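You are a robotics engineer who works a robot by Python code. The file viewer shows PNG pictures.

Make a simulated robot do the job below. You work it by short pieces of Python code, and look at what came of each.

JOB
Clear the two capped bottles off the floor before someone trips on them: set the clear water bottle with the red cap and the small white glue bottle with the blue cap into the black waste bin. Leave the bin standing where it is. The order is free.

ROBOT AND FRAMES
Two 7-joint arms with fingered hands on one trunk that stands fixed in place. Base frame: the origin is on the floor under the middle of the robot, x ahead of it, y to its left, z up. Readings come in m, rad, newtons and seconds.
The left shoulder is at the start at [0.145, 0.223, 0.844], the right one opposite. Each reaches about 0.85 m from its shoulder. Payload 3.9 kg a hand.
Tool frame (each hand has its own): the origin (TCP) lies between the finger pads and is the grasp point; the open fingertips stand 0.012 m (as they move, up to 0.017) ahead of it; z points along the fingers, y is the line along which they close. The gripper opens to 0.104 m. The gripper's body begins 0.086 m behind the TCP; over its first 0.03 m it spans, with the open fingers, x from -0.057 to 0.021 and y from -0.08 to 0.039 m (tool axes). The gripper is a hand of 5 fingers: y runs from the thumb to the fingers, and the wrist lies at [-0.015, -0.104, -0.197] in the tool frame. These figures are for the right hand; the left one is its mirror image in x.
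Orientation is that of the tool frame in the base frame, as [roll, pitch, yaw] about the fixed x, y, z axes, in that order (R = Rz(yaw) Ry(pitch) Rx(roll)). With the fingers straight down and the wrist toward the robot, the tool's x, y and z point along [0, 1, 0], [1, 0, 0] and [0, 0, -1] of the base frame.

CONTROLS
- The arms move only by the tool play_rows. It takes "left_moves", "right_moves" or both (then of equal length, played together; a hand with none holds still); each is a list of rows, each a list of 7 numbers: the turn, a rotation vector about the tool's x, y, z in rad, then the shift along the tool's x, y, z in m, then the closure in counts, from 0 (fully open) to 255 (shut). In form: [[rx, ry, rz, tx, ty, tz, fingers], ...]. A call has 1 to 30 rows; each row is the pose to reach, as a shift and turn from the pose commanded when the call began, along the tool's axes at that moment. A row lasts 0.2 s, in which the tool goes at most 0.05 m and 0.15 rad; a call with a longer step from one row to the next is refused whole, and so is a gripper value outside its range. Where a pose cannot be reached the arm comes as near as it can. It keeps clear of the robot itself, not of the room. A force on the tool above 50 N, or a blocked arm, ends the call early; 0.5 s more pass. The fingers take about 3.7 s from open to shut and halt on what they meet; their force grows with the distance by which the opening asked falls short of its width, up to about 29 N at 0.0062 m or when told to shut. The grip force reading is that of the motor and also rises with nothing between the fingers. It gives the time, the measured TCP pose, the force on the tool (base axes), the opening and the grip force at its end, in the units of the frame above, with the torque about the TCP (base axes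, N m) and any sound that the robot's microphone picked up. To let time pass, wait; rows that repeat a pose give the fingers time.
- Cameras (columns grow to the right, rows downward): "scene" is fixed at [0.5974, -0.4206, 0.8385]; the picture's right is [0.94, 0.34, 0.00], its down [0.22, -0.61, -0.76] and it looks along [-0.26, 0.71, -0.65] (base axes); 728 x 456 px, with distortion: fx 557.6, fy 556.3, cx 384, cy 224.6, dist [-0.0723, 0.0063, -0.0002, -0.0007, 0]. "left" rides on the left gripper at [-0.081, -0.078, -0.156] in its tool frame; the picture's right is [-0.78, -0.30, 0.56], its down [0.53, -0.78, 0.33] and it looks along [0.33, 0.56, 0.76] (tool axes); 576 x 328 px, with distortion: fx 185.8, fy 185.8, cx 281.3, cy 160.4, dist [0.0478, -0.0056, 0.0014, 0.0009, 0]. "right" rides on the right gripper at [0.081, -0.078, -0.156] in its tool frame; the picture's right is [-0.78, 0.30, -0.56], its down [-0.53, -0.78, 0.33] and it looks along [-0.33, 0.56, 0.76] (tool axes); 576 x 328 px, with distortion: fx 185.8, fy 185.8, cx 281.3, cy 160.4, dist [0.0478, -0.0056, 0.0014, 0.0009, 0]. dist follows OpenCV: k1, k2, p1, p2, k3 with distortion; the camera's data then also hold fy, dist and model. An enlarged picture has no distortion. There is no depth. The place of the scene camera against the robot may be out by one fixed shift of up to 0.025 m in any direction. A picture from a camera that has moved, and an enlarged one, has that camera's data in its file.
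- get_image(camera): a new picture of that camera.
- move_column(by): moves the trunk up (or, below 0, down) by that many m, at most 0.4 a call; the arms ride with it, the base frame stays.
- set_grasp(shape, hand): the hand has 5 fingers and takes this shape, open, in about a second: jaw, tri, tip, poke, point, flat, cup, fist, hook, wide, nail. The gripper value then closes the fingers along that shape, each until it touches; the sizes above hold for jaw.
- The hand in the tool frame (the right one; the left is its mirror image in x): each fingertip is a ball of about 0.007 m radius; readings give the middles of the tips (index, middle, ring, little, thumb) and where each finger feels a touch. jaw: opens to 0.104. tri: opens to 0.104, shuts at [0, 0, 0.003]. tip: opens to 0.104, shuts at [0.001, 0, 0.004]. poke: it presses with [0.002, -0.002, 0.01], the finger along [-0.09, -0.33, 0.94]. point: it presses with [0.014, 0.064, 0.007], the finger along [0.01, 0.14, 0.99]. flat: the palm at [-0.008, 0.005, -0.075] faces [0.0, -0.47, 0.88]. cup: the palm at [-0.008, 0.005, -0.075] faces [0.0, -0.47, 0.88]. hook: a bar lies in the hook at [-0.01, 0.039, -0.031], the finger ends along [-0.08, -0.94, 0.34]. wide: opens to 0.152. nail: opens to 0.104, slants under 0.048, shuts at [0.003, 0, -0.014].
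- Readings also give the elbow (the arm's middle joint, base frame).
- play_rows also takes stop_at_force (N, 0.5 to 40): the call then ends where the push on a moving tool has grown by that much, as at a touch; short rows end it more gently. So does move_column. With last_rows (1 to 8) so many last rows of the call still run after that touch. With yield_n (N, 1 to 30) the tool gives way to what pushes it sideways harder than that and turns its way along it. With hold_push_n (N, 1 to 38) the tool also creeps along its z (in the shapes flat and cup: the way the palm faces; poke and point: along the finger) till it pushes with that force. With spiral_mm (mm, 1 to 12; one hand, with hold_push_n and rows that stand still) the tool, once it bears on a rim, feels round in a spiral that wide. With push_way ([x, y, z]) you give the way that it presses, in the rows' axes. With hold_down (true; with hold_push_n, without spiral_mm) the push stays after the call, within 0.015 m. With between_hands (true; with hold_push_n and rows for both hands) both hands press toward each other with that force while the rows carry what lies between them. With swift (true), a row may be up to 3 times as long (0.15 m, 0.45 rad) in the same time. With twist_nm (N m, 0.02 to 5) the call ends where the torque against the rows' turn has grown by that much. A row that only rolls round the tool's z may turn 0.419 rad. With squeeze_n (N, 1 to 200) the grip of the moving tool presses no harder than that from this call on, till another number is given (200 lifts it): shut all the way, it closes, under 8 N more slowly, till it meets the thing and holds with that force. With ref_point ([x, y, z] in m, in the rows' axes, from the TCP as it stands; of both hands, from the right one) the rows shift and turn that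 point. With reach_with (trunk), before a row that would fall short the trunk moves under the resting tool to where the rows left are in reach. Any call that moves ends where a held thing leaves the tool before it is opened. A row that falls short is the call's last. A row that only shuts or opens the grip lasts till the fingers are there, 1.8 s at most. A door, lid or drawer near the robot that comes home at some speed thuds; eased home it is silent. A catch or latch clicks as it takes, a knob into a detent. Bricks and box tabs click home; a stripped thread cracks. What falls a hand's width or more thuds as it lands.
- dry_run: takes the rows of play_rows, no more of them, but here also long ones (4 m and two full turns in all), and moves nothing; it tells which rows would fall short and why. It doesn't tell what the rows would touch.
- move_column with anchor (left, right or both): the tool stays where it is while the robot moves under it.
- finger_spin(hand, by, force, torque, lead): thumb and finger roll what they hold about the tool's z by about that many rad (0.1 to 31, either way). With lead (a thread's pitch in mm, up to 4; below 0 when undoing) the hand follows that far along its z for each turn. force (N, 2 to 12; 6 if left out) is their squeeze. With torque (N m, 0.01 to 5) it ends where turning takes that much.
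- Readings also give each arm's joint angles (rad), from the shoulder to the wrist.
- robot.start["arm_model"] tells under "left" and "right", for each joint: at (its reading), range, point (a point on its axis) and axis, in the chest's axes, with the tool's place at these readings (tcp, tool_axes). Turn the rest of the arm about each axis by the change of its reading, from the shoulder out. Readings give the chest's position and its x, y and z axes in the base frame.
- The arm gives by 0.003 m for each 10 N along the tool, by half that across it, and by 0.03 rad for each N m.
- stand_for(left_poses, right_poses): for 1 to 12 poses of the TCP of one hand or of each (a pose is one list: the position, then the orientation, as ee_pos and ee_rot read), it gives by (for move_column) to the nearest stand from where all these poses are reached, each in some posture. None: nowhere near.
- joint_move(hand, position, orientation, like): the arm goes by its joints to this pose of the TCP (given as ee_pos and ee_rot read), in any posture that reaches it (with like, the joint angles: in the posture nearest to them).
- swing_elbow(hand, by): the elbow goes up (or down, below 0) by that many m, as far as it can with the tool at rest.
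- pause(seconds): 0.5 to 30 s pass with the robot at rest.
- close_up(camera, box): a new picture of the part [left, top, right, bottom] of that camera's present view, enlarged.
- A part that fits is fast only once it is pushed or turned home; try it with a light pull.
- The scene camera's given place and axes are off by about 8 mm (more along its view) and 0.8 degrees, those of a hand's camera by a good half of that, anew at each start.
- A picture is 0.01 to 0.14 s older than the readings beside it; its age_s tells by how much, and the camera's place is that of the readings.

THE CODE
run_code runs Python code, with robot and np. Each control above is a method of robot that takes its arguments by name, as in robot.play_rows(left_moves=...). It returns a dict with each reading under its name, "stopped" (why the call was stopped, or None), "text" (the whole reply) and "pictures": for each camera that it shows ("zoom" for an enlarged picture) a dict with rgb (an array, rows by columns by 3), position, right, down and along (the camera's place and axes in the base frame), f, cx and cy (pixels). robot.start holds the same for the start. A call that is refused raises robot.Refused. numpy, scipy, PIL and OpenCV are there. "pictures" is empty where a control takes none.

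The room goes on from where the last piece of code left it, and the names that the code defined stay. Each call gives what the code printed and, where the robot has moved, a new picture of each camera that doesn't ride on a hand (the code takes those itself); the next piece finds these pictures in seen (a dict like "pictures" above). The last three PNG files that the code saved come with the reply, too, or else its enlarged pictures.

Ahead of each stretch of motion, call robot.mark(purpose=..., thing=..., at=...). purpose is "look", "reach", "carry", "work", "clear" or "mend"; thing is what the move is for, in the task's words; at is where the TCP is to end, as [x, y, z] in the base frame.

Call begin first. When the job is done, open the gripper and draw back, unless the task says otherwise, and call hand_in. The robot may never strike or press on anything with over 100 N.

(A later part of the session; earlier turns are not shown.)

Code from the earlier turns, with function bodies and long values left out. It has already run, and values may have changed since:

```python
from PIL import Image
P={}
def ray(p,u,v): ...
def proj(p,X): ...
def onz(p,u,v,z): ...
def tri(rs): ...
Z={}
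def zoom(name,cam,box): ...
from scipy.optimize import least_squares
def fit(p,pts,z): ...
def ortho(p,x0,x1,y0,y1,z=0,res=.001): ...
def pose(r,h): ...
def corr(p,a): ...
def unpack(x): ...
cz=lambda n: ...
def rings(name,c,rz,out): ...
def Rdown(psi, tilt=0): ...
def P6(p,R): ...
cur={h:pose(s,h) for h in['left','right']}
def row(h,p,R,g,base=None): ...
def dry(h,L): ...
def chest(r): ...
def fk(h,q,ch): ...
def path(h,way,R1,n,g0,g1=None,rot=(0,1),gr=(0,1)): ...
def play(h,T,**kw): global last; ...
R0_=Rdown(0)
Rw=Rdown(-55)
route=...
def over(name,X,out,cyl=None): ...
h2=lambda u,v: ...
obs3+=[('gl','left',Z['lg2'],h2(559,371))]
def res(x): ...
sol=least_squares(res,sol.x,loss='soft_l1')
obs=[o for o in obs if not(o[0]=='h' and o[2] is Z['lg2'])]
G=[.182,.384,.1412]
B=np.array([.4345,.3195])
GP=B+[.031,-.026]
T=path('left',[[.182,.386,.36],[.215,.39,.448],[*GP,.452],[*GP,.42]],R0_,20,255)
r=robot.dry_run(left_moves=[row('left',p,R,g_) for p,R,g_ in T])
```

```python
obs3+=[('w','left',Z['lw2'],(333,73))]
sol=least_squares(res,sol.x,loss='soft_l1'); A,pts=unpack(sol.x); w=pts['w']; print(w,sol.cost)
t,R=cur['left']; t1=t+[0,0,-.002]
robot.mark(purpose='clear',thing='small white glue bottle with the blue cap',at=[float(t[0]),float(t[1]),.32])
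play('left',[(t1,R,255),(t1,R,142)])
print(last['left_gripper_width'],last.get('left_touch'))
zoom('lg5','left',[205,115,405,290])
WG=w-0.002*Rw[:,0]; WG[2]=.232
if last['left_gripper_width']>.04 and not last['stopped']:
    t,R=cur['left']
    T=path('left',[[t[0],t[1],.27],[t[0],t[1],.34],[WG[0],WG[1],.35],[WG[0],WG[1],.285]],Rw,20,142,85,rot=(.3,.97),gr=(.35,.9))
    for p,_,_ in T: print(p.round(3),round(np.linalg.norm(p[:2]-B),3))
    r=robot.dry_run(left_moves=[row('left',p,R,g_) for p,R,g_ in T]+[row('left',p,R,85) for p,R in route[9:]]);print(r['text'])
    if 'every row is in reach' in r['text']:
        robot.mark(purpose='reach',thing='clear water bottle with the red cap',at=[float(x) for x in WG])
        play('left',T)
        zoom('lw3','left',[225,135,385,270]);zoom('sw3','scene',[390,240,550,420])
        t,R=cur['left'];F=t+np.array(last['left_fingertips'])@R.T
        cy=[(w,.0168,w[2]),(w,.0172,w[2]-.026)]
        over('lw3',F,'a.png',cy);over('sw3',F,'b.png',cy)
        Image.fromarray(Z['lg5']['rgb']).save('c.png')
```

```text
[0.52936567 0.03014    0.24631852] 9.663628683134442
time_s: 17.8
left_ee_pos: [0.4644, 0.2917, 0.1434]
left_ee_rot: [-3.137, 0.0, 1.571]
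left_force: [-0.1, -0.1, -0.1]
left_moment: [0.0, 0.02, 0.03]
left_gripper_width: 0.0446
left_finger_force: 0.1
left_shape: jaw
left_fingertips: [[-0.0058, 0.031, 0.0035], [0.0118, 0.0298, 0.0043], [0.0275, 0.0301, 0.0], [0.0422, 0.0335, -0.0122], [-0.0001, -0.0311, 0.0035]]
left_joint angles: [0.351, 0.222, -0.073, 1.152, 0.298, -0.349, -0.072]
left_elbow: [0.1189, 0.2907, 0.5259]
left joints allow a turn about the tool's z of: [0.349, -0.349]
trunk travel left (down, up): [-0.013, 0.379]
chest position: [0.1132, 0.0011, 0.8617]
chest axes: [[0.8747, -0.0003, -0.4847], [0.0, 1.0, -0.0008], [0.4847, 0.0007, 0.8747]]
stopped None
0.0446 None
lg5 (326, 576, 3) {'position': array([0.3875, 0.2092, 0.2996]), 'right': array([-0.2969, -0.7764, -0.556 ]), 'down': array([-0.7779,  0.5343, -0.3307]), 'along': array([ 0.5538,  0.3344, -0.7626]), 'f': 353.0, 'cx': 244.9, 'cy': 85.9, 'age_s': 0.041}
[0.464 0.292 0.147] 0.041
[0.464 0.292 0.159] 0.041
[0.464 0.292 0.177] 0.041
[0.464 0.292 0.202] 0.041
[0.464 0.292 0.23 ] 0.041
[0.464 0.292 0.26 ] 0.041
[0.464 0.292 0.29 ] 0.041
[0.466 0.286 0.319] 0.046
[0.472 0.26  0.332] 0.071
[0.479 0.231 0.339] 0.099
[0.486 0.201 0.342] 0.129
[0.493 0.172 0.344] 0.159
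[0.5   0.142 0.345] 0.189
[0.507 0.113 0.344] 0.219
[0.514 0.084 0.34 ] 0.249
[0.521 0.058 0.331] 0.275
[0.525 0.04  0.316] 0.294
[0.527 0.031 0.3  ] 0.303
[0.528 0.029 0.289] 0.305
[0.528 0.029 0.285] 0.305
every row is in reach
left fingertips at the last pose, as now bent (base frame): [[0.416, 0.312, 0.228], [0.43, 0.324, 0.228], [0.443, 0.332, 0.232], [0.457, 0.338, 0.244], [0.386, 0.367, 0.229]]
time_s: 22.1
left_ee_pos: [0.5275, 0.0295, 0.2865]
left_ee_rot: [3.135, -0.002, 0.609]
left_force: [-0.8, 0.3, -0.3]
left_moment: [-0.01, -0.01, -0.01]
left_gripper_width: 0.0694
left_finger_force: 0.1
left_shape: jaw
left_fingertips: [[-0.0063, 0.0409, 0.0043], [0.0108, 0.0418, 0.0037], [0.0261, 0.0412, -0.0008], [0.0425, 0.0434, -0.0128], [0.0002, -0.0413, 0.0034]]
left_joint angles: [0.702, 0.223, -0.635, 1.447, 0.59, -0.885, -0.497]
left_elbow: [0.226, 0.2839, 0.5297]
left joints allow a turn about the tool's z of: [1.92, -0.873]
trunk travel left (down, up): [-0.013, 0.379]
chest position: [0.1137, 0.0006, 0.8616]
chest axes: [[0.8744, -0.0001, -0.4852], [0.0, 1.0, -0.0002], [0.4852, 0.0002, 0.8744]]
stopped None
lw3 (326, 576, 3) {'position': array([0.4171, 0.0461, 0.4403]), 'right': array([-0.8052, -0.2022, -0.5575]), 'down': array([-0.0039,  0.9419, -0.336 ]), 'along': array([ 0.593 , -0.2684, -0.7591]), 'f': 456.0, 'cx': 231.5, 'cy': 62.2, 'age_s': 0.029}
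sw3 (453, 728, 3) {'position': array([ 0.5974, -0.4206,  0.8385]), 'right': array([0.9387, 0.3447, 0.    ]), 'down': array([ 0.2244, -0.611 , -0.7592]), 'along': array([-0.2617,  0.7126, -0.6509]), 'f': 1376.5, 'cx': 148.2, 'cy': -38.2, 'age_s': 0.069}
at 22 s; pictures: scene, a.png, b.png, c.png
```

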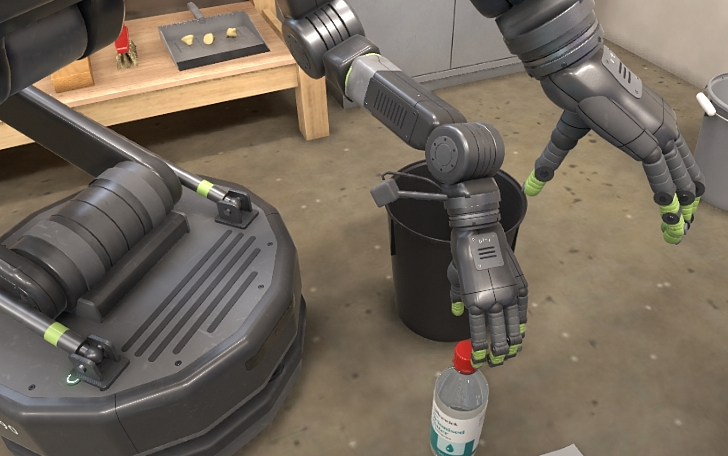

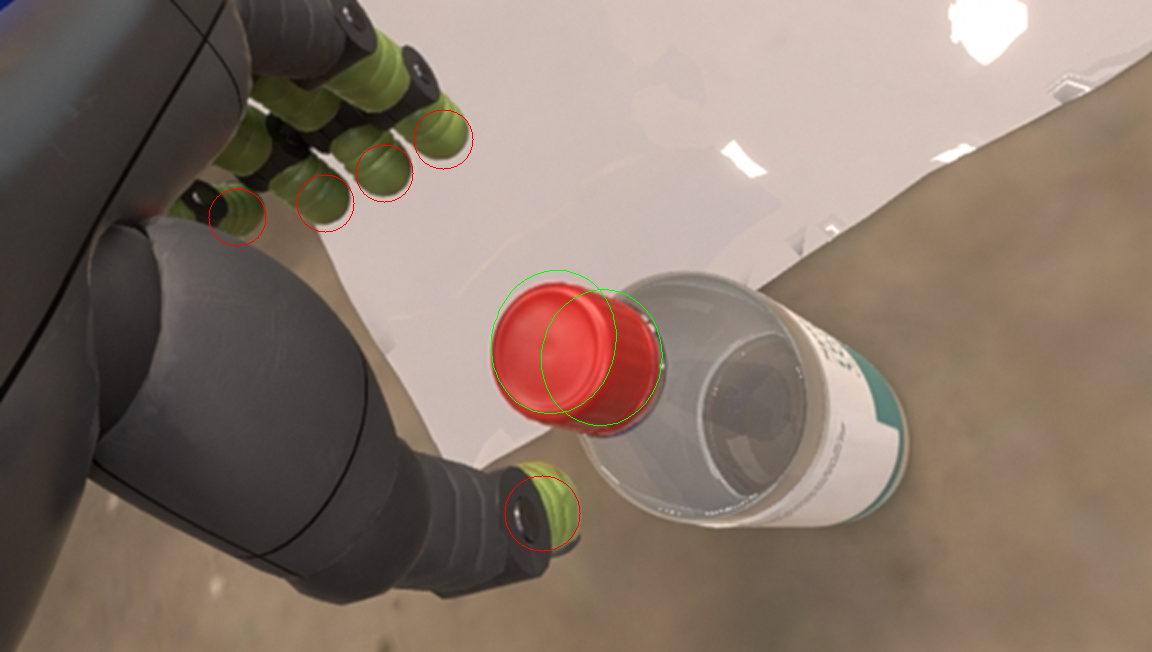

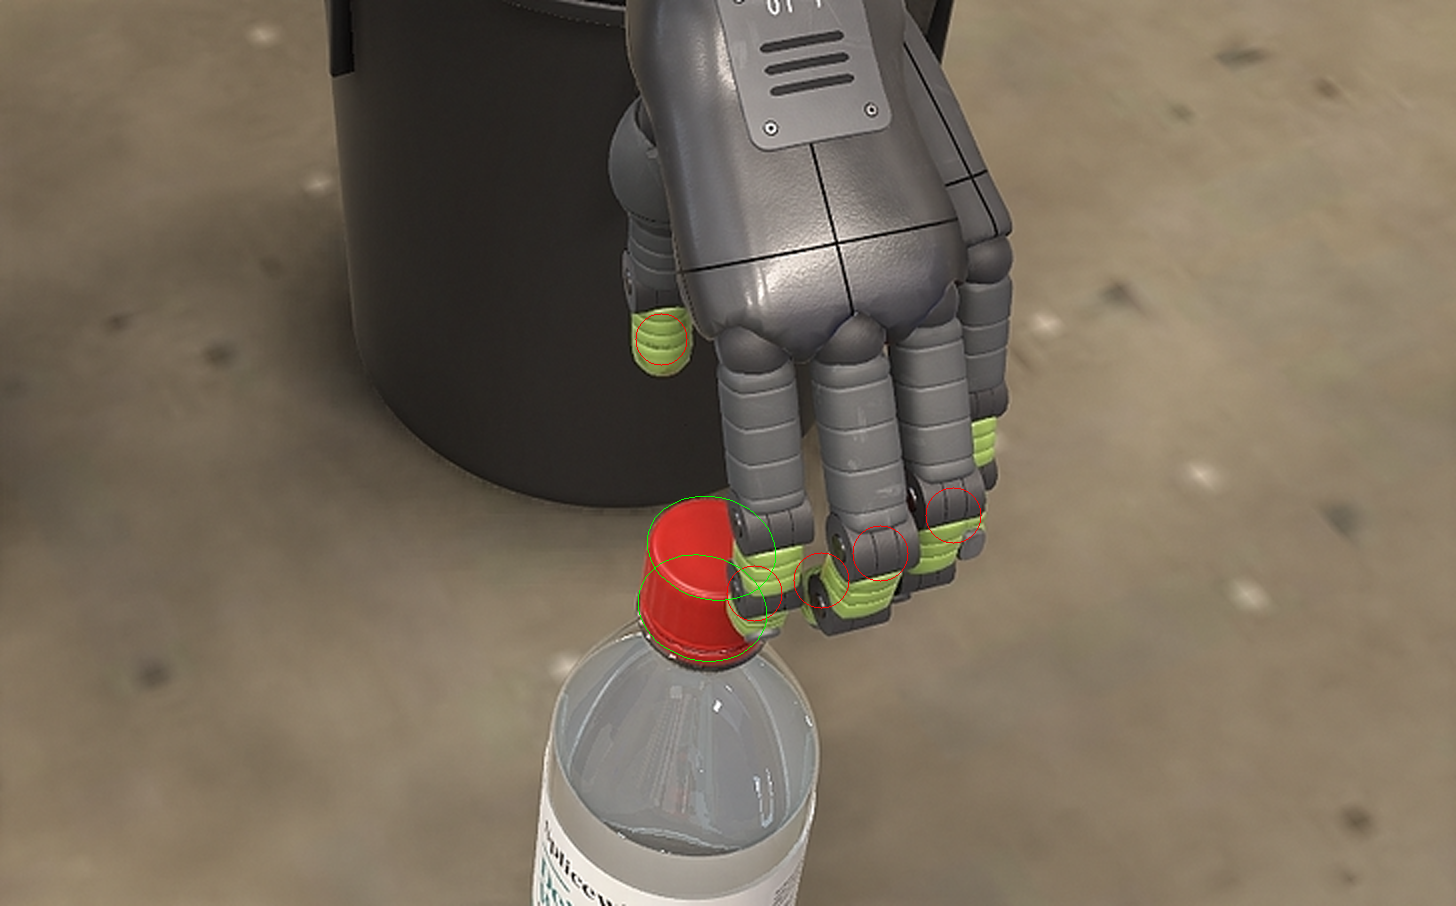

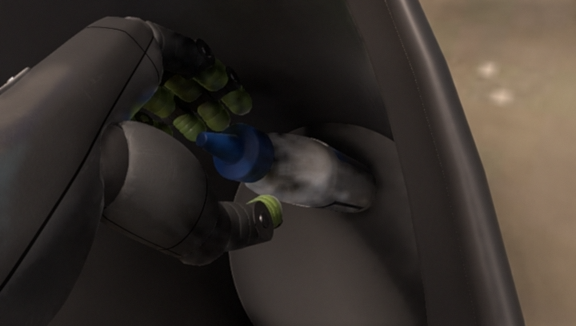

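```python
wc=onz(cz('lw3'),*h2(555,355),.246);print(wc)
WG=wc-0.002*Rw[:,0]+.0005*Rw[:,1]; WG[2]=.2335
robot.mark(purpose='reach',thing='clear water bottle with the red cap',at=[float(x) for x in WG])
T=path('left',[WG],Rw,6,85,125)+[(WG,Rw,255)]
play('left',T,squeeze_n=28)
zoom('lw4','left',[205,115,385,260]);zoom('sw4','scene',[390,280,550,456])
```

```text
[0.52786523 0.03338438 0.246     ]
time_s: 25.6
left_ee_pos: [0.526, 0.0311, 0.2342]
left_ee_rot: [-3.139, 0.001, 0.611]
left_force: [-0.9, 0.6, -0.1]
left_moment: [-0.01, 0.01, -0.01]
left_gripper_width: 0.0249
left_finger_force: 27.6
left_shape: jaw
left_fingertips: [[-0.0062, 0.0179, 0.0045], [0.0106, 0.0205, 0.0037], [0.0278, 0.0131, 0.0004], [0.043, 0.0404, -0.0117], [0.0002, -0.021, 0.0027]]
left_touch: [[-0.0052, 0.0151, 0.0044], [0.0103, 0.017, 0.0044], -, -, [-0.0005, -0.0159, 0.0028]]
left_joint angles: [0.719, 0.185, -0.66, 1.236, 0.649, -0.735, -0.607]
left_elbow: [0.2301, 0.2737, 0.5311]
left joints allow a turn about the tool's z of: [1.222, -0.698]
trunk travel left (down, up): [-0.013, 0.379]
chest position: [0.1136, 0.0006, 0.8617]
chest axes: [[0.8744, 0.0, -0.4851], [-0.0001, 1.0, -0.0002], [0.4851, 0.0002, 0.8744]]
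stopped None
lw4 (326, 576, 3) {'position': array([0.415 , 0.0479, 0.3883]), 'right': array([-0.8066, -0.2013, -0.5557]), 'down': array([-0.0075,  0.9436, -0.331 ]), 'along': array([ 0.591 , -0.2628, -0.7626]), 'f': 423.1, 'cx': 258.0, 'cy': 103.0, 'age_s': 0.036}
sw4 (453, 728, 3) {'position': array([ 0.5974, -0.4206,  0.8385]), 'right': array([0.9387, 0.3447, 0.    ]), 'down': array([ 0.2244, -0.611 , -0.7592]), 'along': array([-0.2617,  0.7126, -0.6509]), 'f': 1396.1, 'cx': 144.2, 'cy': -139.2, 'age_s': 0.043}
at 26 s; pictures: scene, lw4.png, sw4.png
```

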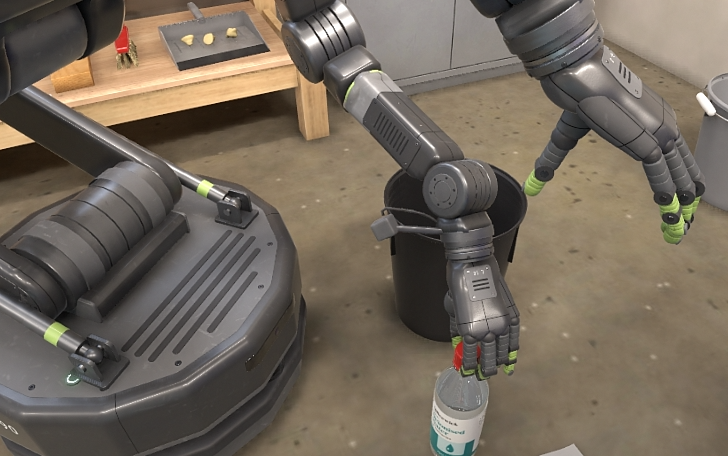

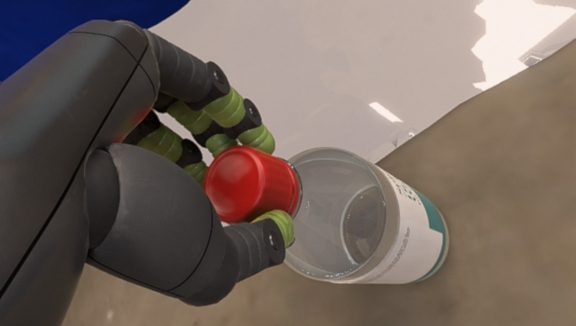

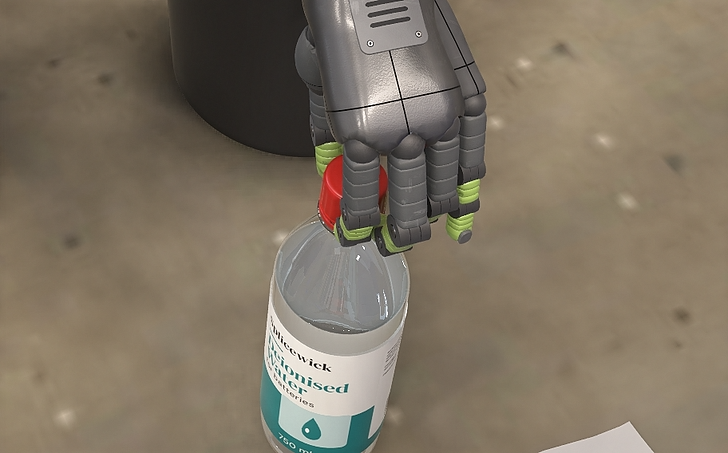

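```python
WP=B+[-.033,.022]   # bottle axis in the bin
WT=WP-0.002*Rw[:2,0]
robot.mark(purpose='carry',thing='clear water bottle with the red cap',at=[float(WT[0]),float(WT[1]),.238])
t,R=cur['left']
play('left',path('left',[t+[0,0,.02],t+[-.005,.005,.04]],Rw,5,255))
zoom('lw5','left',[205,115,385,260]);zoom('sw5','scene',[390,280,550,456])
```

```text
time_s: 27.0
left_ee_pos: [0.5205, 0.0352, 0.2743]
left_ee_rot: [-3.139, 0.001, 0.611]
left_force: [-0.8, -0.6, -7.5]
left_moment: [0.01, 0.0, 0.04]
left_gripper_width: 0.0235
left_finger_force: 27.9
left_shape: jaw
left_fingertips: [[-0.0062, 0.0179, 0.0045], [0.0106, 0.0205, 0.0037], [0.0278, 0.0131, 0.0004], [0.0429, 0.0387, -0.0125], [0.0002, -0.021, 0.0027]]
left_touch: [[-0.0051, 0.0152, 0.0038], [0.0096, 0.0176, 0.0041], -, -, [-0.0002, -0.0164, 0.002]]
left_joint angles: [0.684, 0.232, -0.641, 1.431, 0.593, -0.859, -0.51]
left_elbow: [0.2201, 0.2864, 0.5313]
left joints allow a turn about the tool's z of: [1.92, -0.698]
trunk travel left (down, up): [-0.013, 0.379]
chest position: [0.1141, 0.0007, 0.8621]
chest axes: [[0.8741, -0.0001, -0.4858], [0.0, 1.0, -0.0003], [0.4858, 0.0002, 0.8741]]
stopped None
lw5 (326, 576, 3) {'position': array([0.41  , 0.0503, 0.4284]), 'right': array([-0.8069, -0.2014, -0.5552]), 'down': array([-0.008 ,  0.9437, -0.3308]), 'along': array([ 0.5905, -0.2625, -0.7631]), 'f': 423.1, 'cx': 258.0, 'cy': 103.0, 'age_s': 0.022}
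sw5 (453, 728, 3) {'position': array([ 0.5974, -0.4206,  0.8385]), 'right': array([0.9387, 0.3447, 0.    ]), 'down': array([ 0.2244, -0.611 , -0.7592]), 'along': array([-0.2617,  0.7126, -0.6509]), 'f': 1396.1, 'cx': 144.2, 'cy': -139.2, 'age_s': 0.055}
at 27 s; pictures: scene, lw5.png, sw5.png
```

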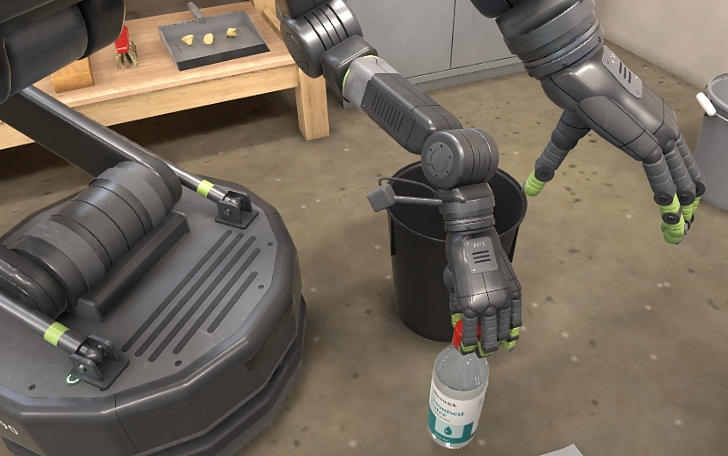

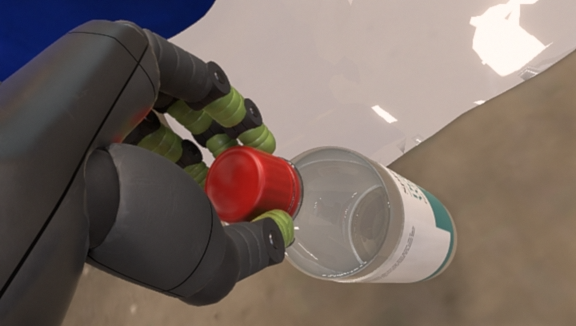

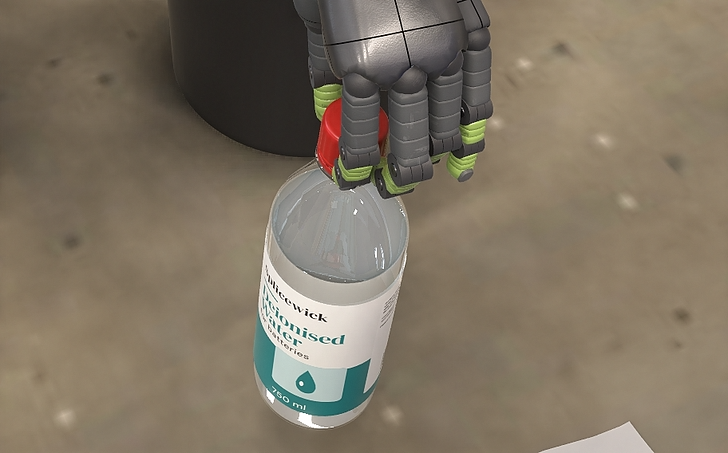

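```python
T=path('left',[[.45,.09,.44],[.44,.112,.547],[*WT,.548],[*WT,.515]],Rw,24,255)
for p,_,_ in T: print(p.round(3),'gap',round(np.linalg.norm(p[:2]-B)-.121-.038,3),'over rim',round(p[2]-.235-.268,3))
r=robot.dry_run(left_moves=[row('left',p,R,g_) for p,R,g_ in T]+[row('left',[*WT,z],Rw,255) for z in (.4,.3,.23)]);print(r['text'])
if 'every row is in reach' in r['text']:
    play('left',T)
    p=robot.get_image(camera='left')['pictures']['left'];Z['l3']=p
    t,R=cur['left']
    over('l3',[],'a.png',[(B,.121,.267),(B,.096,.005),(t+.002*R[:,0],.038,t[2]-.23)])
    zoom('lw6','left',[260,130,440,290])
```

```text
[0.519 0.036 0.277] gap 0.137 over rim -0.226
[0.516 0.039 0.285] gap 0.133 over rim -0.218
[0.511 0.043 0.297] gap 0.128 over rim -0.206
[0.504 0.048 0.314] gap 0.121 over rim -0.189
[0.495 0.055 0.335] gap 0.113 over rim -0.168
[0.486 0.062 0.358] gap 0.103 over rim -0.145
[0.477 0.07  0.382] gap 0.094 over rim -0.121
[0.468 0.078 0.407] gap 0.085 over rim -0.096
[0.46  0.085 0.432] gap 0.077 over rim -0.071
[0.452 0.092 0.458] gap 0.069 over rim -0.045
[0.446 0.099 0.484] gap 0.062 over rim -0.019
[0.443 0.108 0.51 ] gap 0.053 over rim 0.007
[0.438 0.127 0.528] gap 0.033 over rim 0.025
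[0.433 0.152 0.539] gap 0.008 over rim 0.036
[0.428 0.179 0.544] gap -0.018 over rim 0.041
[0.424 0.206 0.547] gap -0.045 over rim 0.044
[0.419 0.233 0.547] gap -0.071 over rim 0.044
[0.414 0.26  0.547] gap -0.096 over rim 0.044
[0.41  0.285 0.545] gap -0.117 over rim 0.042
[0.406 0.308 0.541] gap -0.128 over rim 0.038
[0.403 0.325 0.535] gap -0.126 over rim 0.032
[0.401 0.337 0.526] gap -0.121 over rim 0.023
[0.4   0.34  0.518] gap -0.119 over rim 0.015
[0.4   0.34  0.515] gap -0.119 over rim 0.012
every row is in reach
left fingertips at the last pose, as now bent (base frame): [[0.406, 0.323, 0.224], [0.422, 0.33, 0.224], [0.43, 0.346, 0.228], [0.458, 0.333, 0.24], [0.389, 0.358, 0.226]]
time_s: 34.1
left_ee_pos: [0.3987, 0.3417, 0.5126]
left_ee_rot: [3.141, -0.001, 0.611]
left_force: [0.2, -0.7, -7.0]
left_moment: [-0.02, 0.01, 0.01]
left_gripper_width: 0.0233
left_finger_force: 27.8
left_shape: jaw
left_fingertips: [[-0.0062, 0.0179, 0.0045], [0.0107, 0.0199, 0.0042], [0.0278, 0.0131, 0.0004], [0.0427, 0.0348, -0.0124], [-0.0009, -0.0208, 0.0022]]
left_touch: [[-0.0049, 0.0155, 0.0043], [0.0088, 0.0161, 0.0039], -, -, [-0.0007, -0.0168, 0.0027]]
left_joint angles: [0.017, 0.798, 0.501, 2.199, 1.4, -1.389, -0.782]
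left_elbow: [0.0543, 0.4669, 0.6417]
left joints allow a turn about the tool's z of: [3.142, -1.047]
trunk travel left (down, up): [-0.013, 0.379]
chest position: [0.1124, 0.0013, 0.8625]
chest axes: [[0.8751, -0.001, -0.4839], [0.0, 1.0, -0.002], [0.4839, 0.0018, 0.8751]]
stopped None
lw6 (326, 576, 3) {'position': array([0.2885, 0.3592, 0.6679]), 'right': array([-0.8059, -0.2019, -0.5566]), 'down': array([-0.0067,  0.9431, -0.3324]), 'along': array([ 0.592 , -0.2642, -0.7614]), 'f': 386.6, 'cx': 150.2, 'cy': 63.1, 'age_s': 0.018}
at 35 s; pictures: scene, a.png, lw6.png
```

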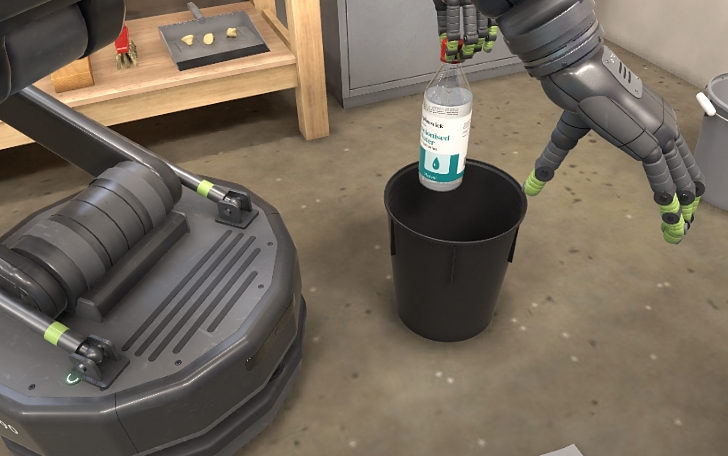

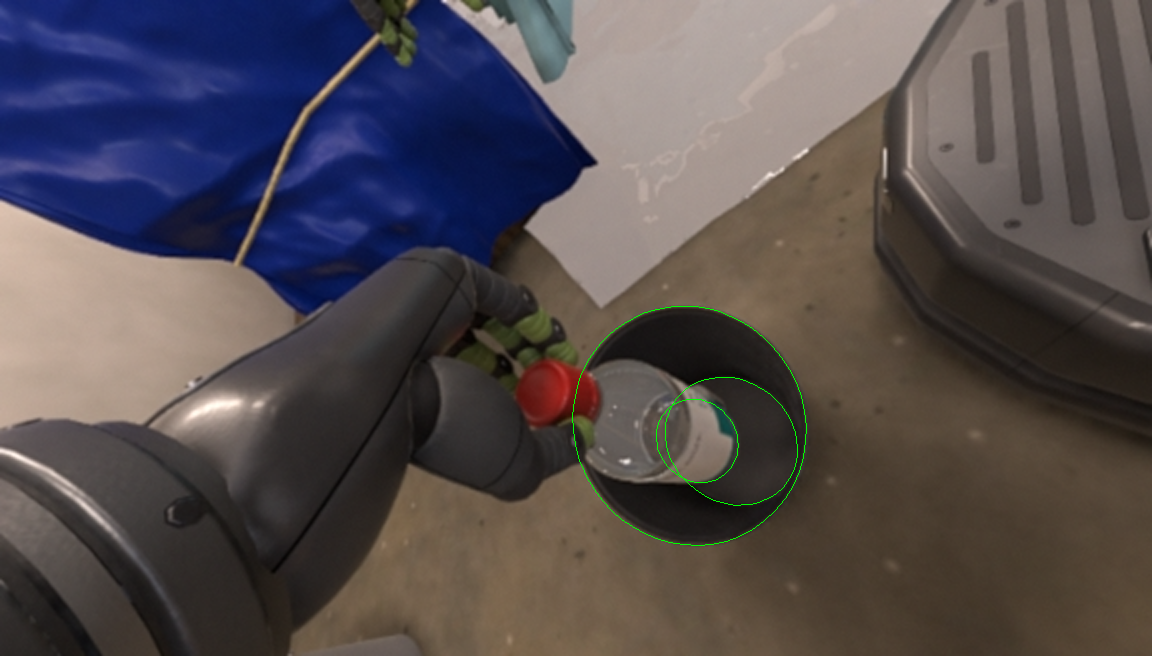

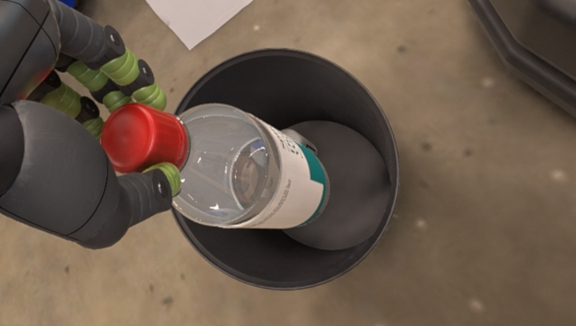

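```python
zoom('sb2','scene',[350,140,560,350])
a=Z['sb']['rgb'].astype(float).mean(2);b=Z['sb2']['rgb'].astype(float).mean(2)
Image.fromarray(np.clip(np.stack([a,b,b],-1)*1.8,0,255).astype(np.uint8)).resize((1456,906)).save('a.png')
zoom('lw7','left',[320,165,420,260])
Z['lw7']['rgb']=np.clip(Z['lw7']['rgb']*1.7,0,255).astype(np.uint8)
gp=np.array([.4635,.292])
over('lw7',[],'b.png',[(B,.096,.004),(gp,.033,.005),(gp,.033,.095),(gp,.003,.178),(WP,.038,.004)])
over('sb2',[],'c.png',[(B,.121,.267),(B,.0995,0),(t+.002*R[:,0],.037,t[2]-.228)])
```

```text
sb2 (453, 728, 3) {'position': array([ 0.5974, -0.4206,  0.8385]), 'right': array([0.9387, 0.3447, 0.    ]), 'down': array([ 0.2244, -0.611 , -0.7592]), 'along': array([-0.2617,  0.7126, -0.6509]), 'f': 1188.3, 'cx': 210.4, 'cy': 182.2, 'age_s': 0.057}
lw7 (326, 576, 3) {'position': array([0.2884, 0.3592, 0.6679]), 'right': array([-0.8059, -0.202 , -0.5565]), 'down': array([-0.0067,  0.943 , -0.3326]), 'along': array([ 0.592 , -0.2644, -0.7614]), 'f': 648.1, 'cx': -14.3, 'cy': -15.2, 'age_s': 0.017}
at 35 s; pictures: lw7.png, b.png, c.png
```

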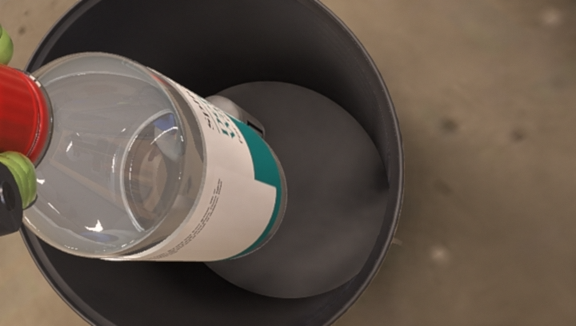

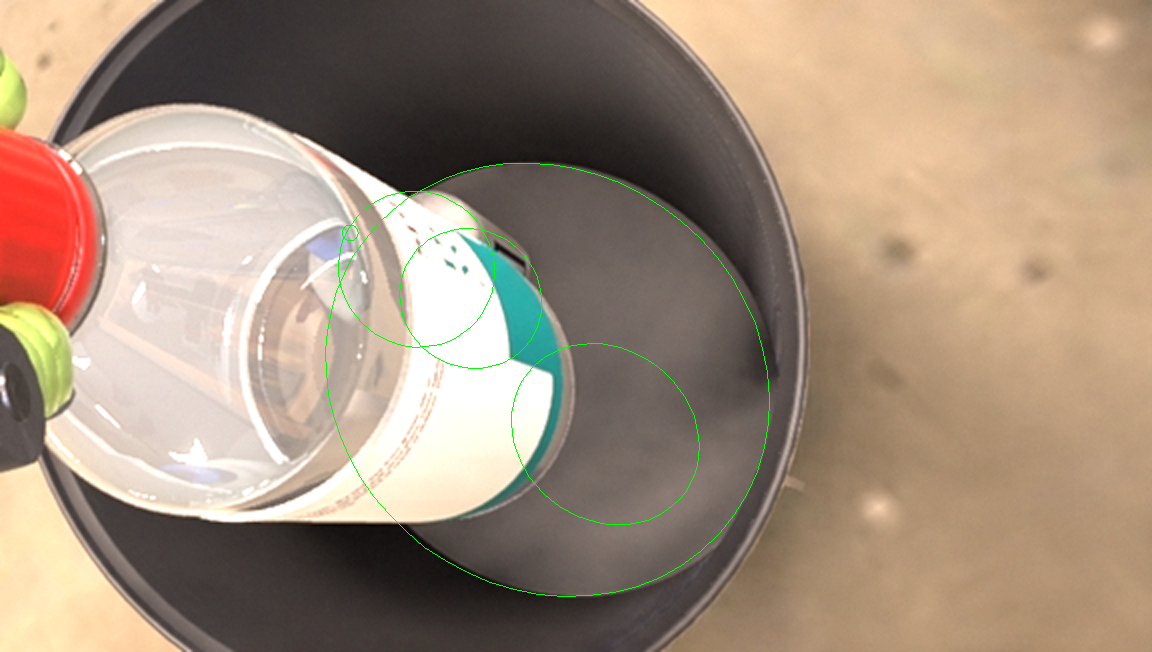

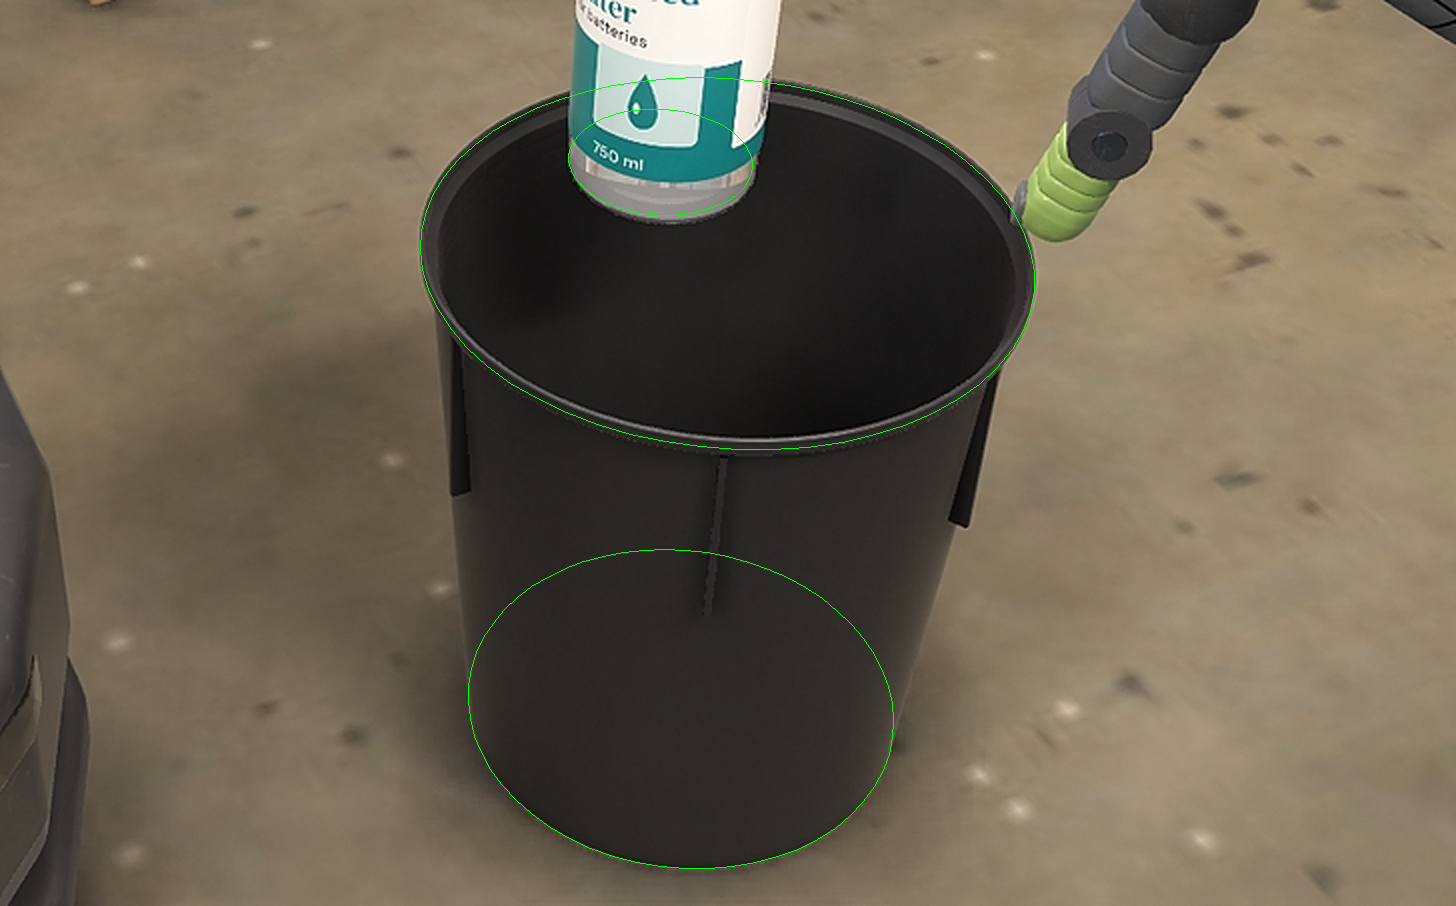

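```python
play('left',path('left',[[*WT,.253]],Rw,12,255))
if not last['stopped'] and last['left_force'][2]<-5.5:
    t,R=cur['left']
    play('left',[(t+[0,0,-.003*i],R,255) for i in range(1,9)],stop_at_force=6)
zoom('lw8','left',[205,100,435,300])
```

```text
time_s: 37.6
left_ee_pos: [0.4015, 0.3397, 0.2521]
left_ee_rot: [3.141, -0.001, 0.609]
left_force: [0.8, 0.0, -5.6]
left_moment: [-0.04, 0.0, -0.03]
left_gripper_width: 0.0237
left_finger_force: 27.8
left_shape: jaw
left_fingertips: [[-0.0062, 0.0179, 0.0045], [0.011, 0.0214, 0.0026], [0.0278, 0.0131, 0.0004], [0.0427, 0.0348, -0.0124], [-0.001, -0.0208, 0.0027]]
left_touch: [[-0.0041, 0.0142, 0.0043], [0.0083, 0.0163, 0.0038], -, -, [-0.0009, -0.0167, 0.0016]]
left_joint angles: [0.187, 0.517, 0.096, 1.494, 1.232, -1.014, -1.395]
left_elbow: [0.0742, 0.3879, 0.5693]
left joints allow a turn about the tool's z of: [3.665, -1.222]
trunk travel left (down, up): [-0.013, 0.379]
chest position: [0.1144, 0.0025, 0.8609]
chest axes: [[0.874, -0.0009, -0.4858], [0.0, 1.0, -0.0018], [0.4858, 0.0016, 0.874]]
stopped None
time_s: 39.8
left_ee_pos: [0.4015, 0.3397, 0.2376]
left_ee_rot: [3.141, -0.001, 0.609]
left_force: [0.2, -0.3, -5.1]
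left_moment: [-0.01, 0.02, 0.01]
left_gripper_width: 0.0236
left_finger_force: 28.7
left_shape: jaw
left_fingertips: [[-0.0062, 0.0179, 0.0045], [0.0109, 0.0204, 0.0035], [0.0278, 0.0131, 0.0004], [0.0427, 0.0348, -0.0124], [-0.001, -0.0208, 0.0027]]
left_touch: [[-0.0056, 0.0138, 0.0042], [0.0084, 0.0158, 0.0038], -, -, [-0.001, -0.0172, 0.0038]]
left_joint angles: [0.208, 0.504, 0.082, 1.435, 1.241, -0.997, -1.438]
left_elbow: [0.0835, 0.3832, 0.5635]
left joints allow a turn about the tool's z of: [3.665, -1.222]
trunk travel left (down, up): [-0.013, 0.379]
chest position: [0.1143, 0.0024, 0.8608]
chest axes: [[0.874, -0.0008, -0.4859], [0.0, 1.0, -0.0016], [0.4859, 0.0014, 0.874]]
stopped in row 8 (left hand): the force on the tool changed by as much as was asked; the commanded pose now lies on the row's line, as far along as the tool got
stopped stopped in row 8 (left hand): the force on the tool changed by as much as was asked; the commanded pose now lies on the row's line, as far along as the tool got
lw8 (326, 576, 3) {'position': array([0.2892, 0.3554, 0.3928]), 'right': array([-0.8062, -0.202 , -0.5562]), 'down': array([-0.0077,  0.9435, -0.3315]), 'along': array([ 0.5916, -0.2629, -0.7621]), 'f': 309.8, 'cx': 226.9, 'cy': 100.1, 'age_s': 0.02}
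at 40 s; pictures: scene, lw8.png
```

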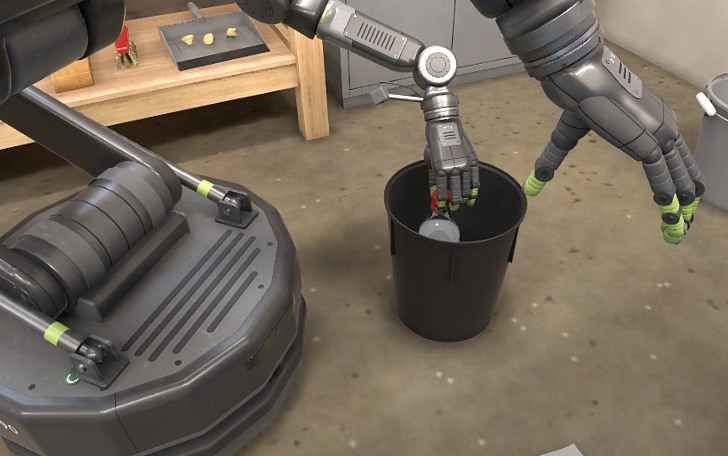

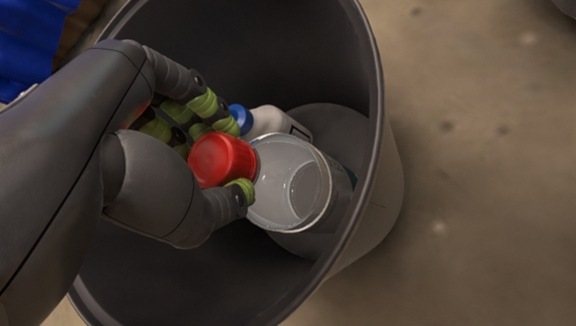

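```python
t,R=cur['left']; t1=t+[0,0,-.002]
E=[.39,.38,.47]
robot.mark(purpose='clear',thing='clear water bottle with the red cap',at=E)
play('left',[(t1,R,255),(t1,R,115)])
if last['left_gripper_width']>.05 and not last['stopped'] and not last.get('left_touch'):
    t,R=cur['left']
    play('left',path('left',[[t[0],t[1],.32],[t[0],t[1],.39],E],Rw,10,115,0,gr=(.25,1)))
zoom('lf','left',[260,110,460,290]);zoom('sf','scene',[350,140,560,350])
over('sf',[],'c.png',[(B,.121,.267),(B,.0995,0)])
```

```text
time_s: 41.6
left_ee_pos: [0.4003, 0.3386, 0.2363]
left_ee_rot: [3.141, -0.002, 0.61]
left_force: [-0.1, -1.1, -0.1]
left_moment: [0.0, 0.0, 0.01]
left_gripper_width: 0.0577
left_finger_force: 0.0
left_shape: jaw
left_fingertips: [[-0.0059, 0.0351, 0.0045], [0.0109, 0.0359, 0.0043], [0.0275, 0.0352, -0.0002], [0.0433, 0.0444, -0.0126], [-0.0001, -0.0369, 0.0032]]
left_joint angles: [0.211, 0.499, 0.079, 1.424, 1.241, -0.991, -1.445]
left_elbow: [0.0808, 0.382, 0.5637]
left joints allow a turn about the tool's z of: [3.665, -1.222]
trunk travel left (down, up): [-0.013, 0.379]
chest position: [0.1139, 0.0021, 0.8609]
chest axes: [[0.8743, -0.0006, -0.4853], [0.0, 1.0, -0.0013], [0.4854, 0.0011, 0.8743]]
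stopped None
time_s: 44.1
left_ee_pos: [0.391, 0.3813, 0.4698]
left_ee_rot: [3.141, 0.001, 0.609]
left_force: [-0.5, 0.3, -0.6]
left_moment: [0.03, 0.03, 0.01]
left_gripper_width: 0.104
left_finger_force: 0.0
left_shape: jaw
left_fingertips: [[-0.0064, 0.0587, 0.0036], [0.0108, 0.0584, 0.004], [0.0271, 0.0593, 0.0], [0.0437, 0.057, -0.0195], [-0.0004, -0.0585, 0.0014]]
left_joint angles: [-0.059, 0.778, 0.518, 2.042, 1.436, -1.319, -0.993]
left_elbow: [0.0406, 0.458, 0.6435]
left joints allow a turn about the tool's z of: [2.967, -3.142]
trunk travel left (down, up): [-0.013, 0.379]
chest position: [0.1123, 0.0014, 0.8621]
chest axes: [[0.8748, -0.0008, -0.4845], [0.0, 1.0, -0.0017], [0.4845, 0.0014, 0.8748]]
stopped None
lf (326, 576, 3) {'position': array([0.2798, 0.3966, 0.6226]), 'right': array([-0.8055, -0.2023, -0.557 ]), 'down': array([-0.0062,  0.9427, -0.3334]), 'along': array([ 0.5926, -0.2651, -0.7607]), 'f': 343.1, 'cx': 149.0, 'cy': 92.7, 'age_s': 0.035}
sf (453, 728, 3) {'position': array([ 0.5974, -0.4206,  0.8385]), 'right': array([0.9387, 0.3447, 0.    ]), 'down': array([ 0.2244, -0.611 , -0.7592]), 'along': array([-0.2617,  0.7126, -0.6509]), 'f': 1188.3, 'cx': 210.4, 'cy': 182.2, 'age_s': 0.075}
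at 44 s; pictures: scene, lf.png, sf.png, c.png
```

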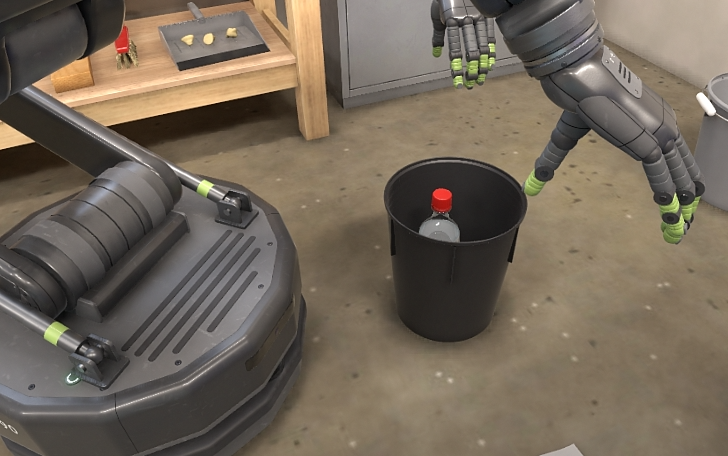

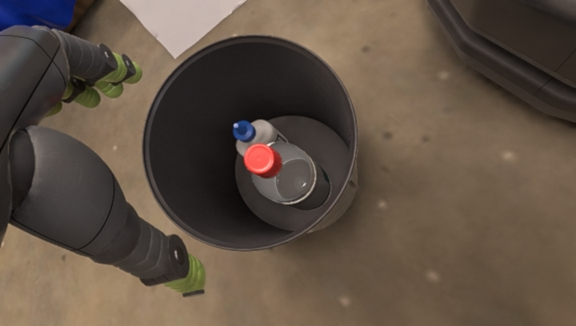

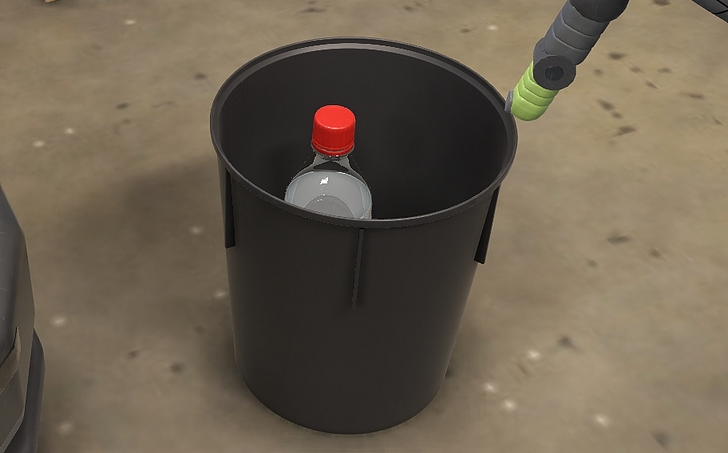

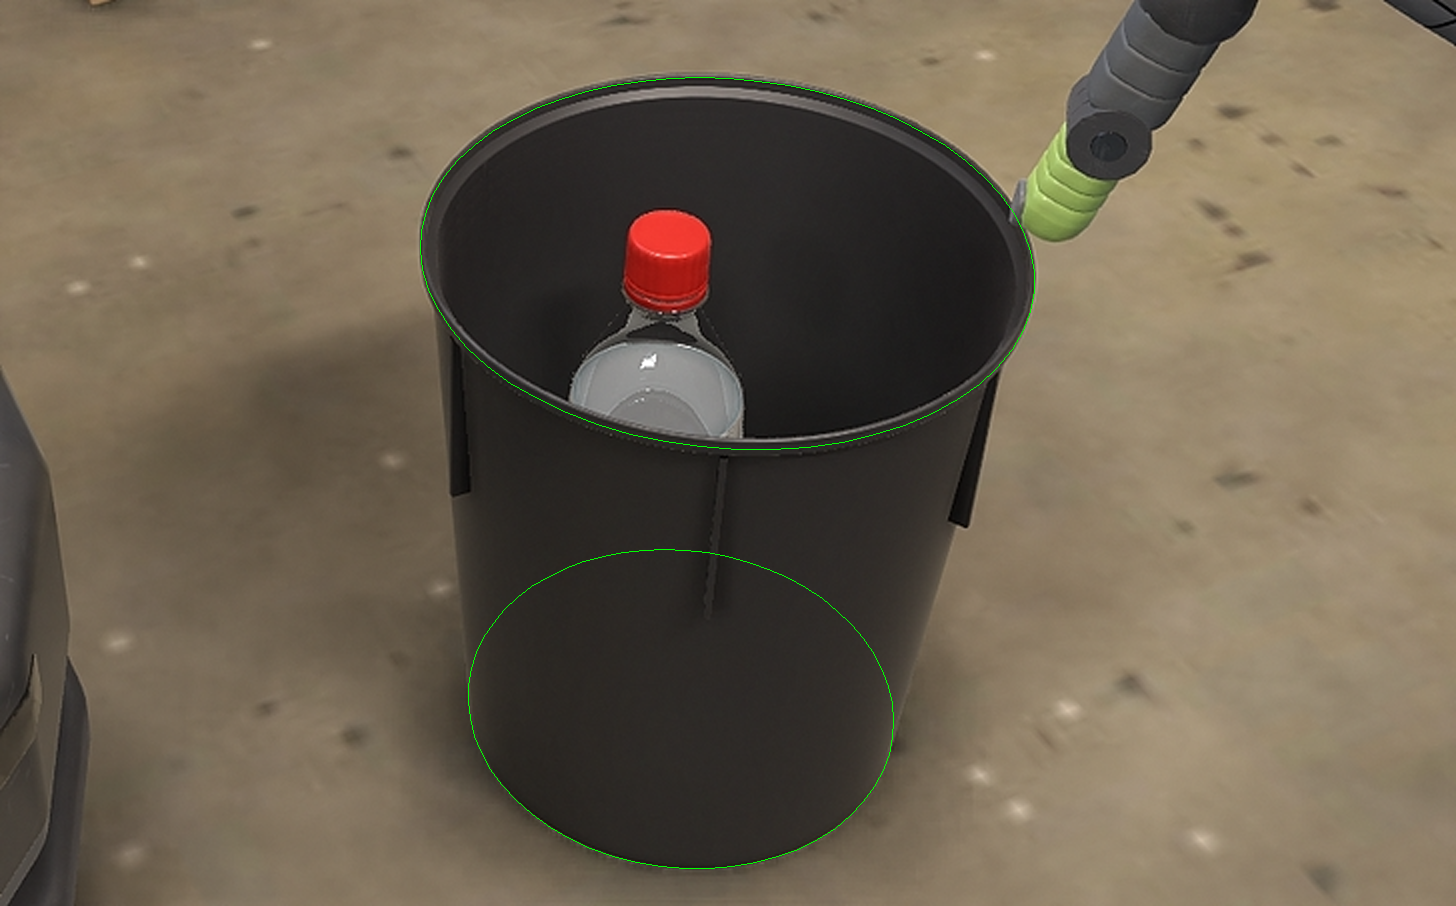

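Request:
hand_in()

```text
Handed in.
```

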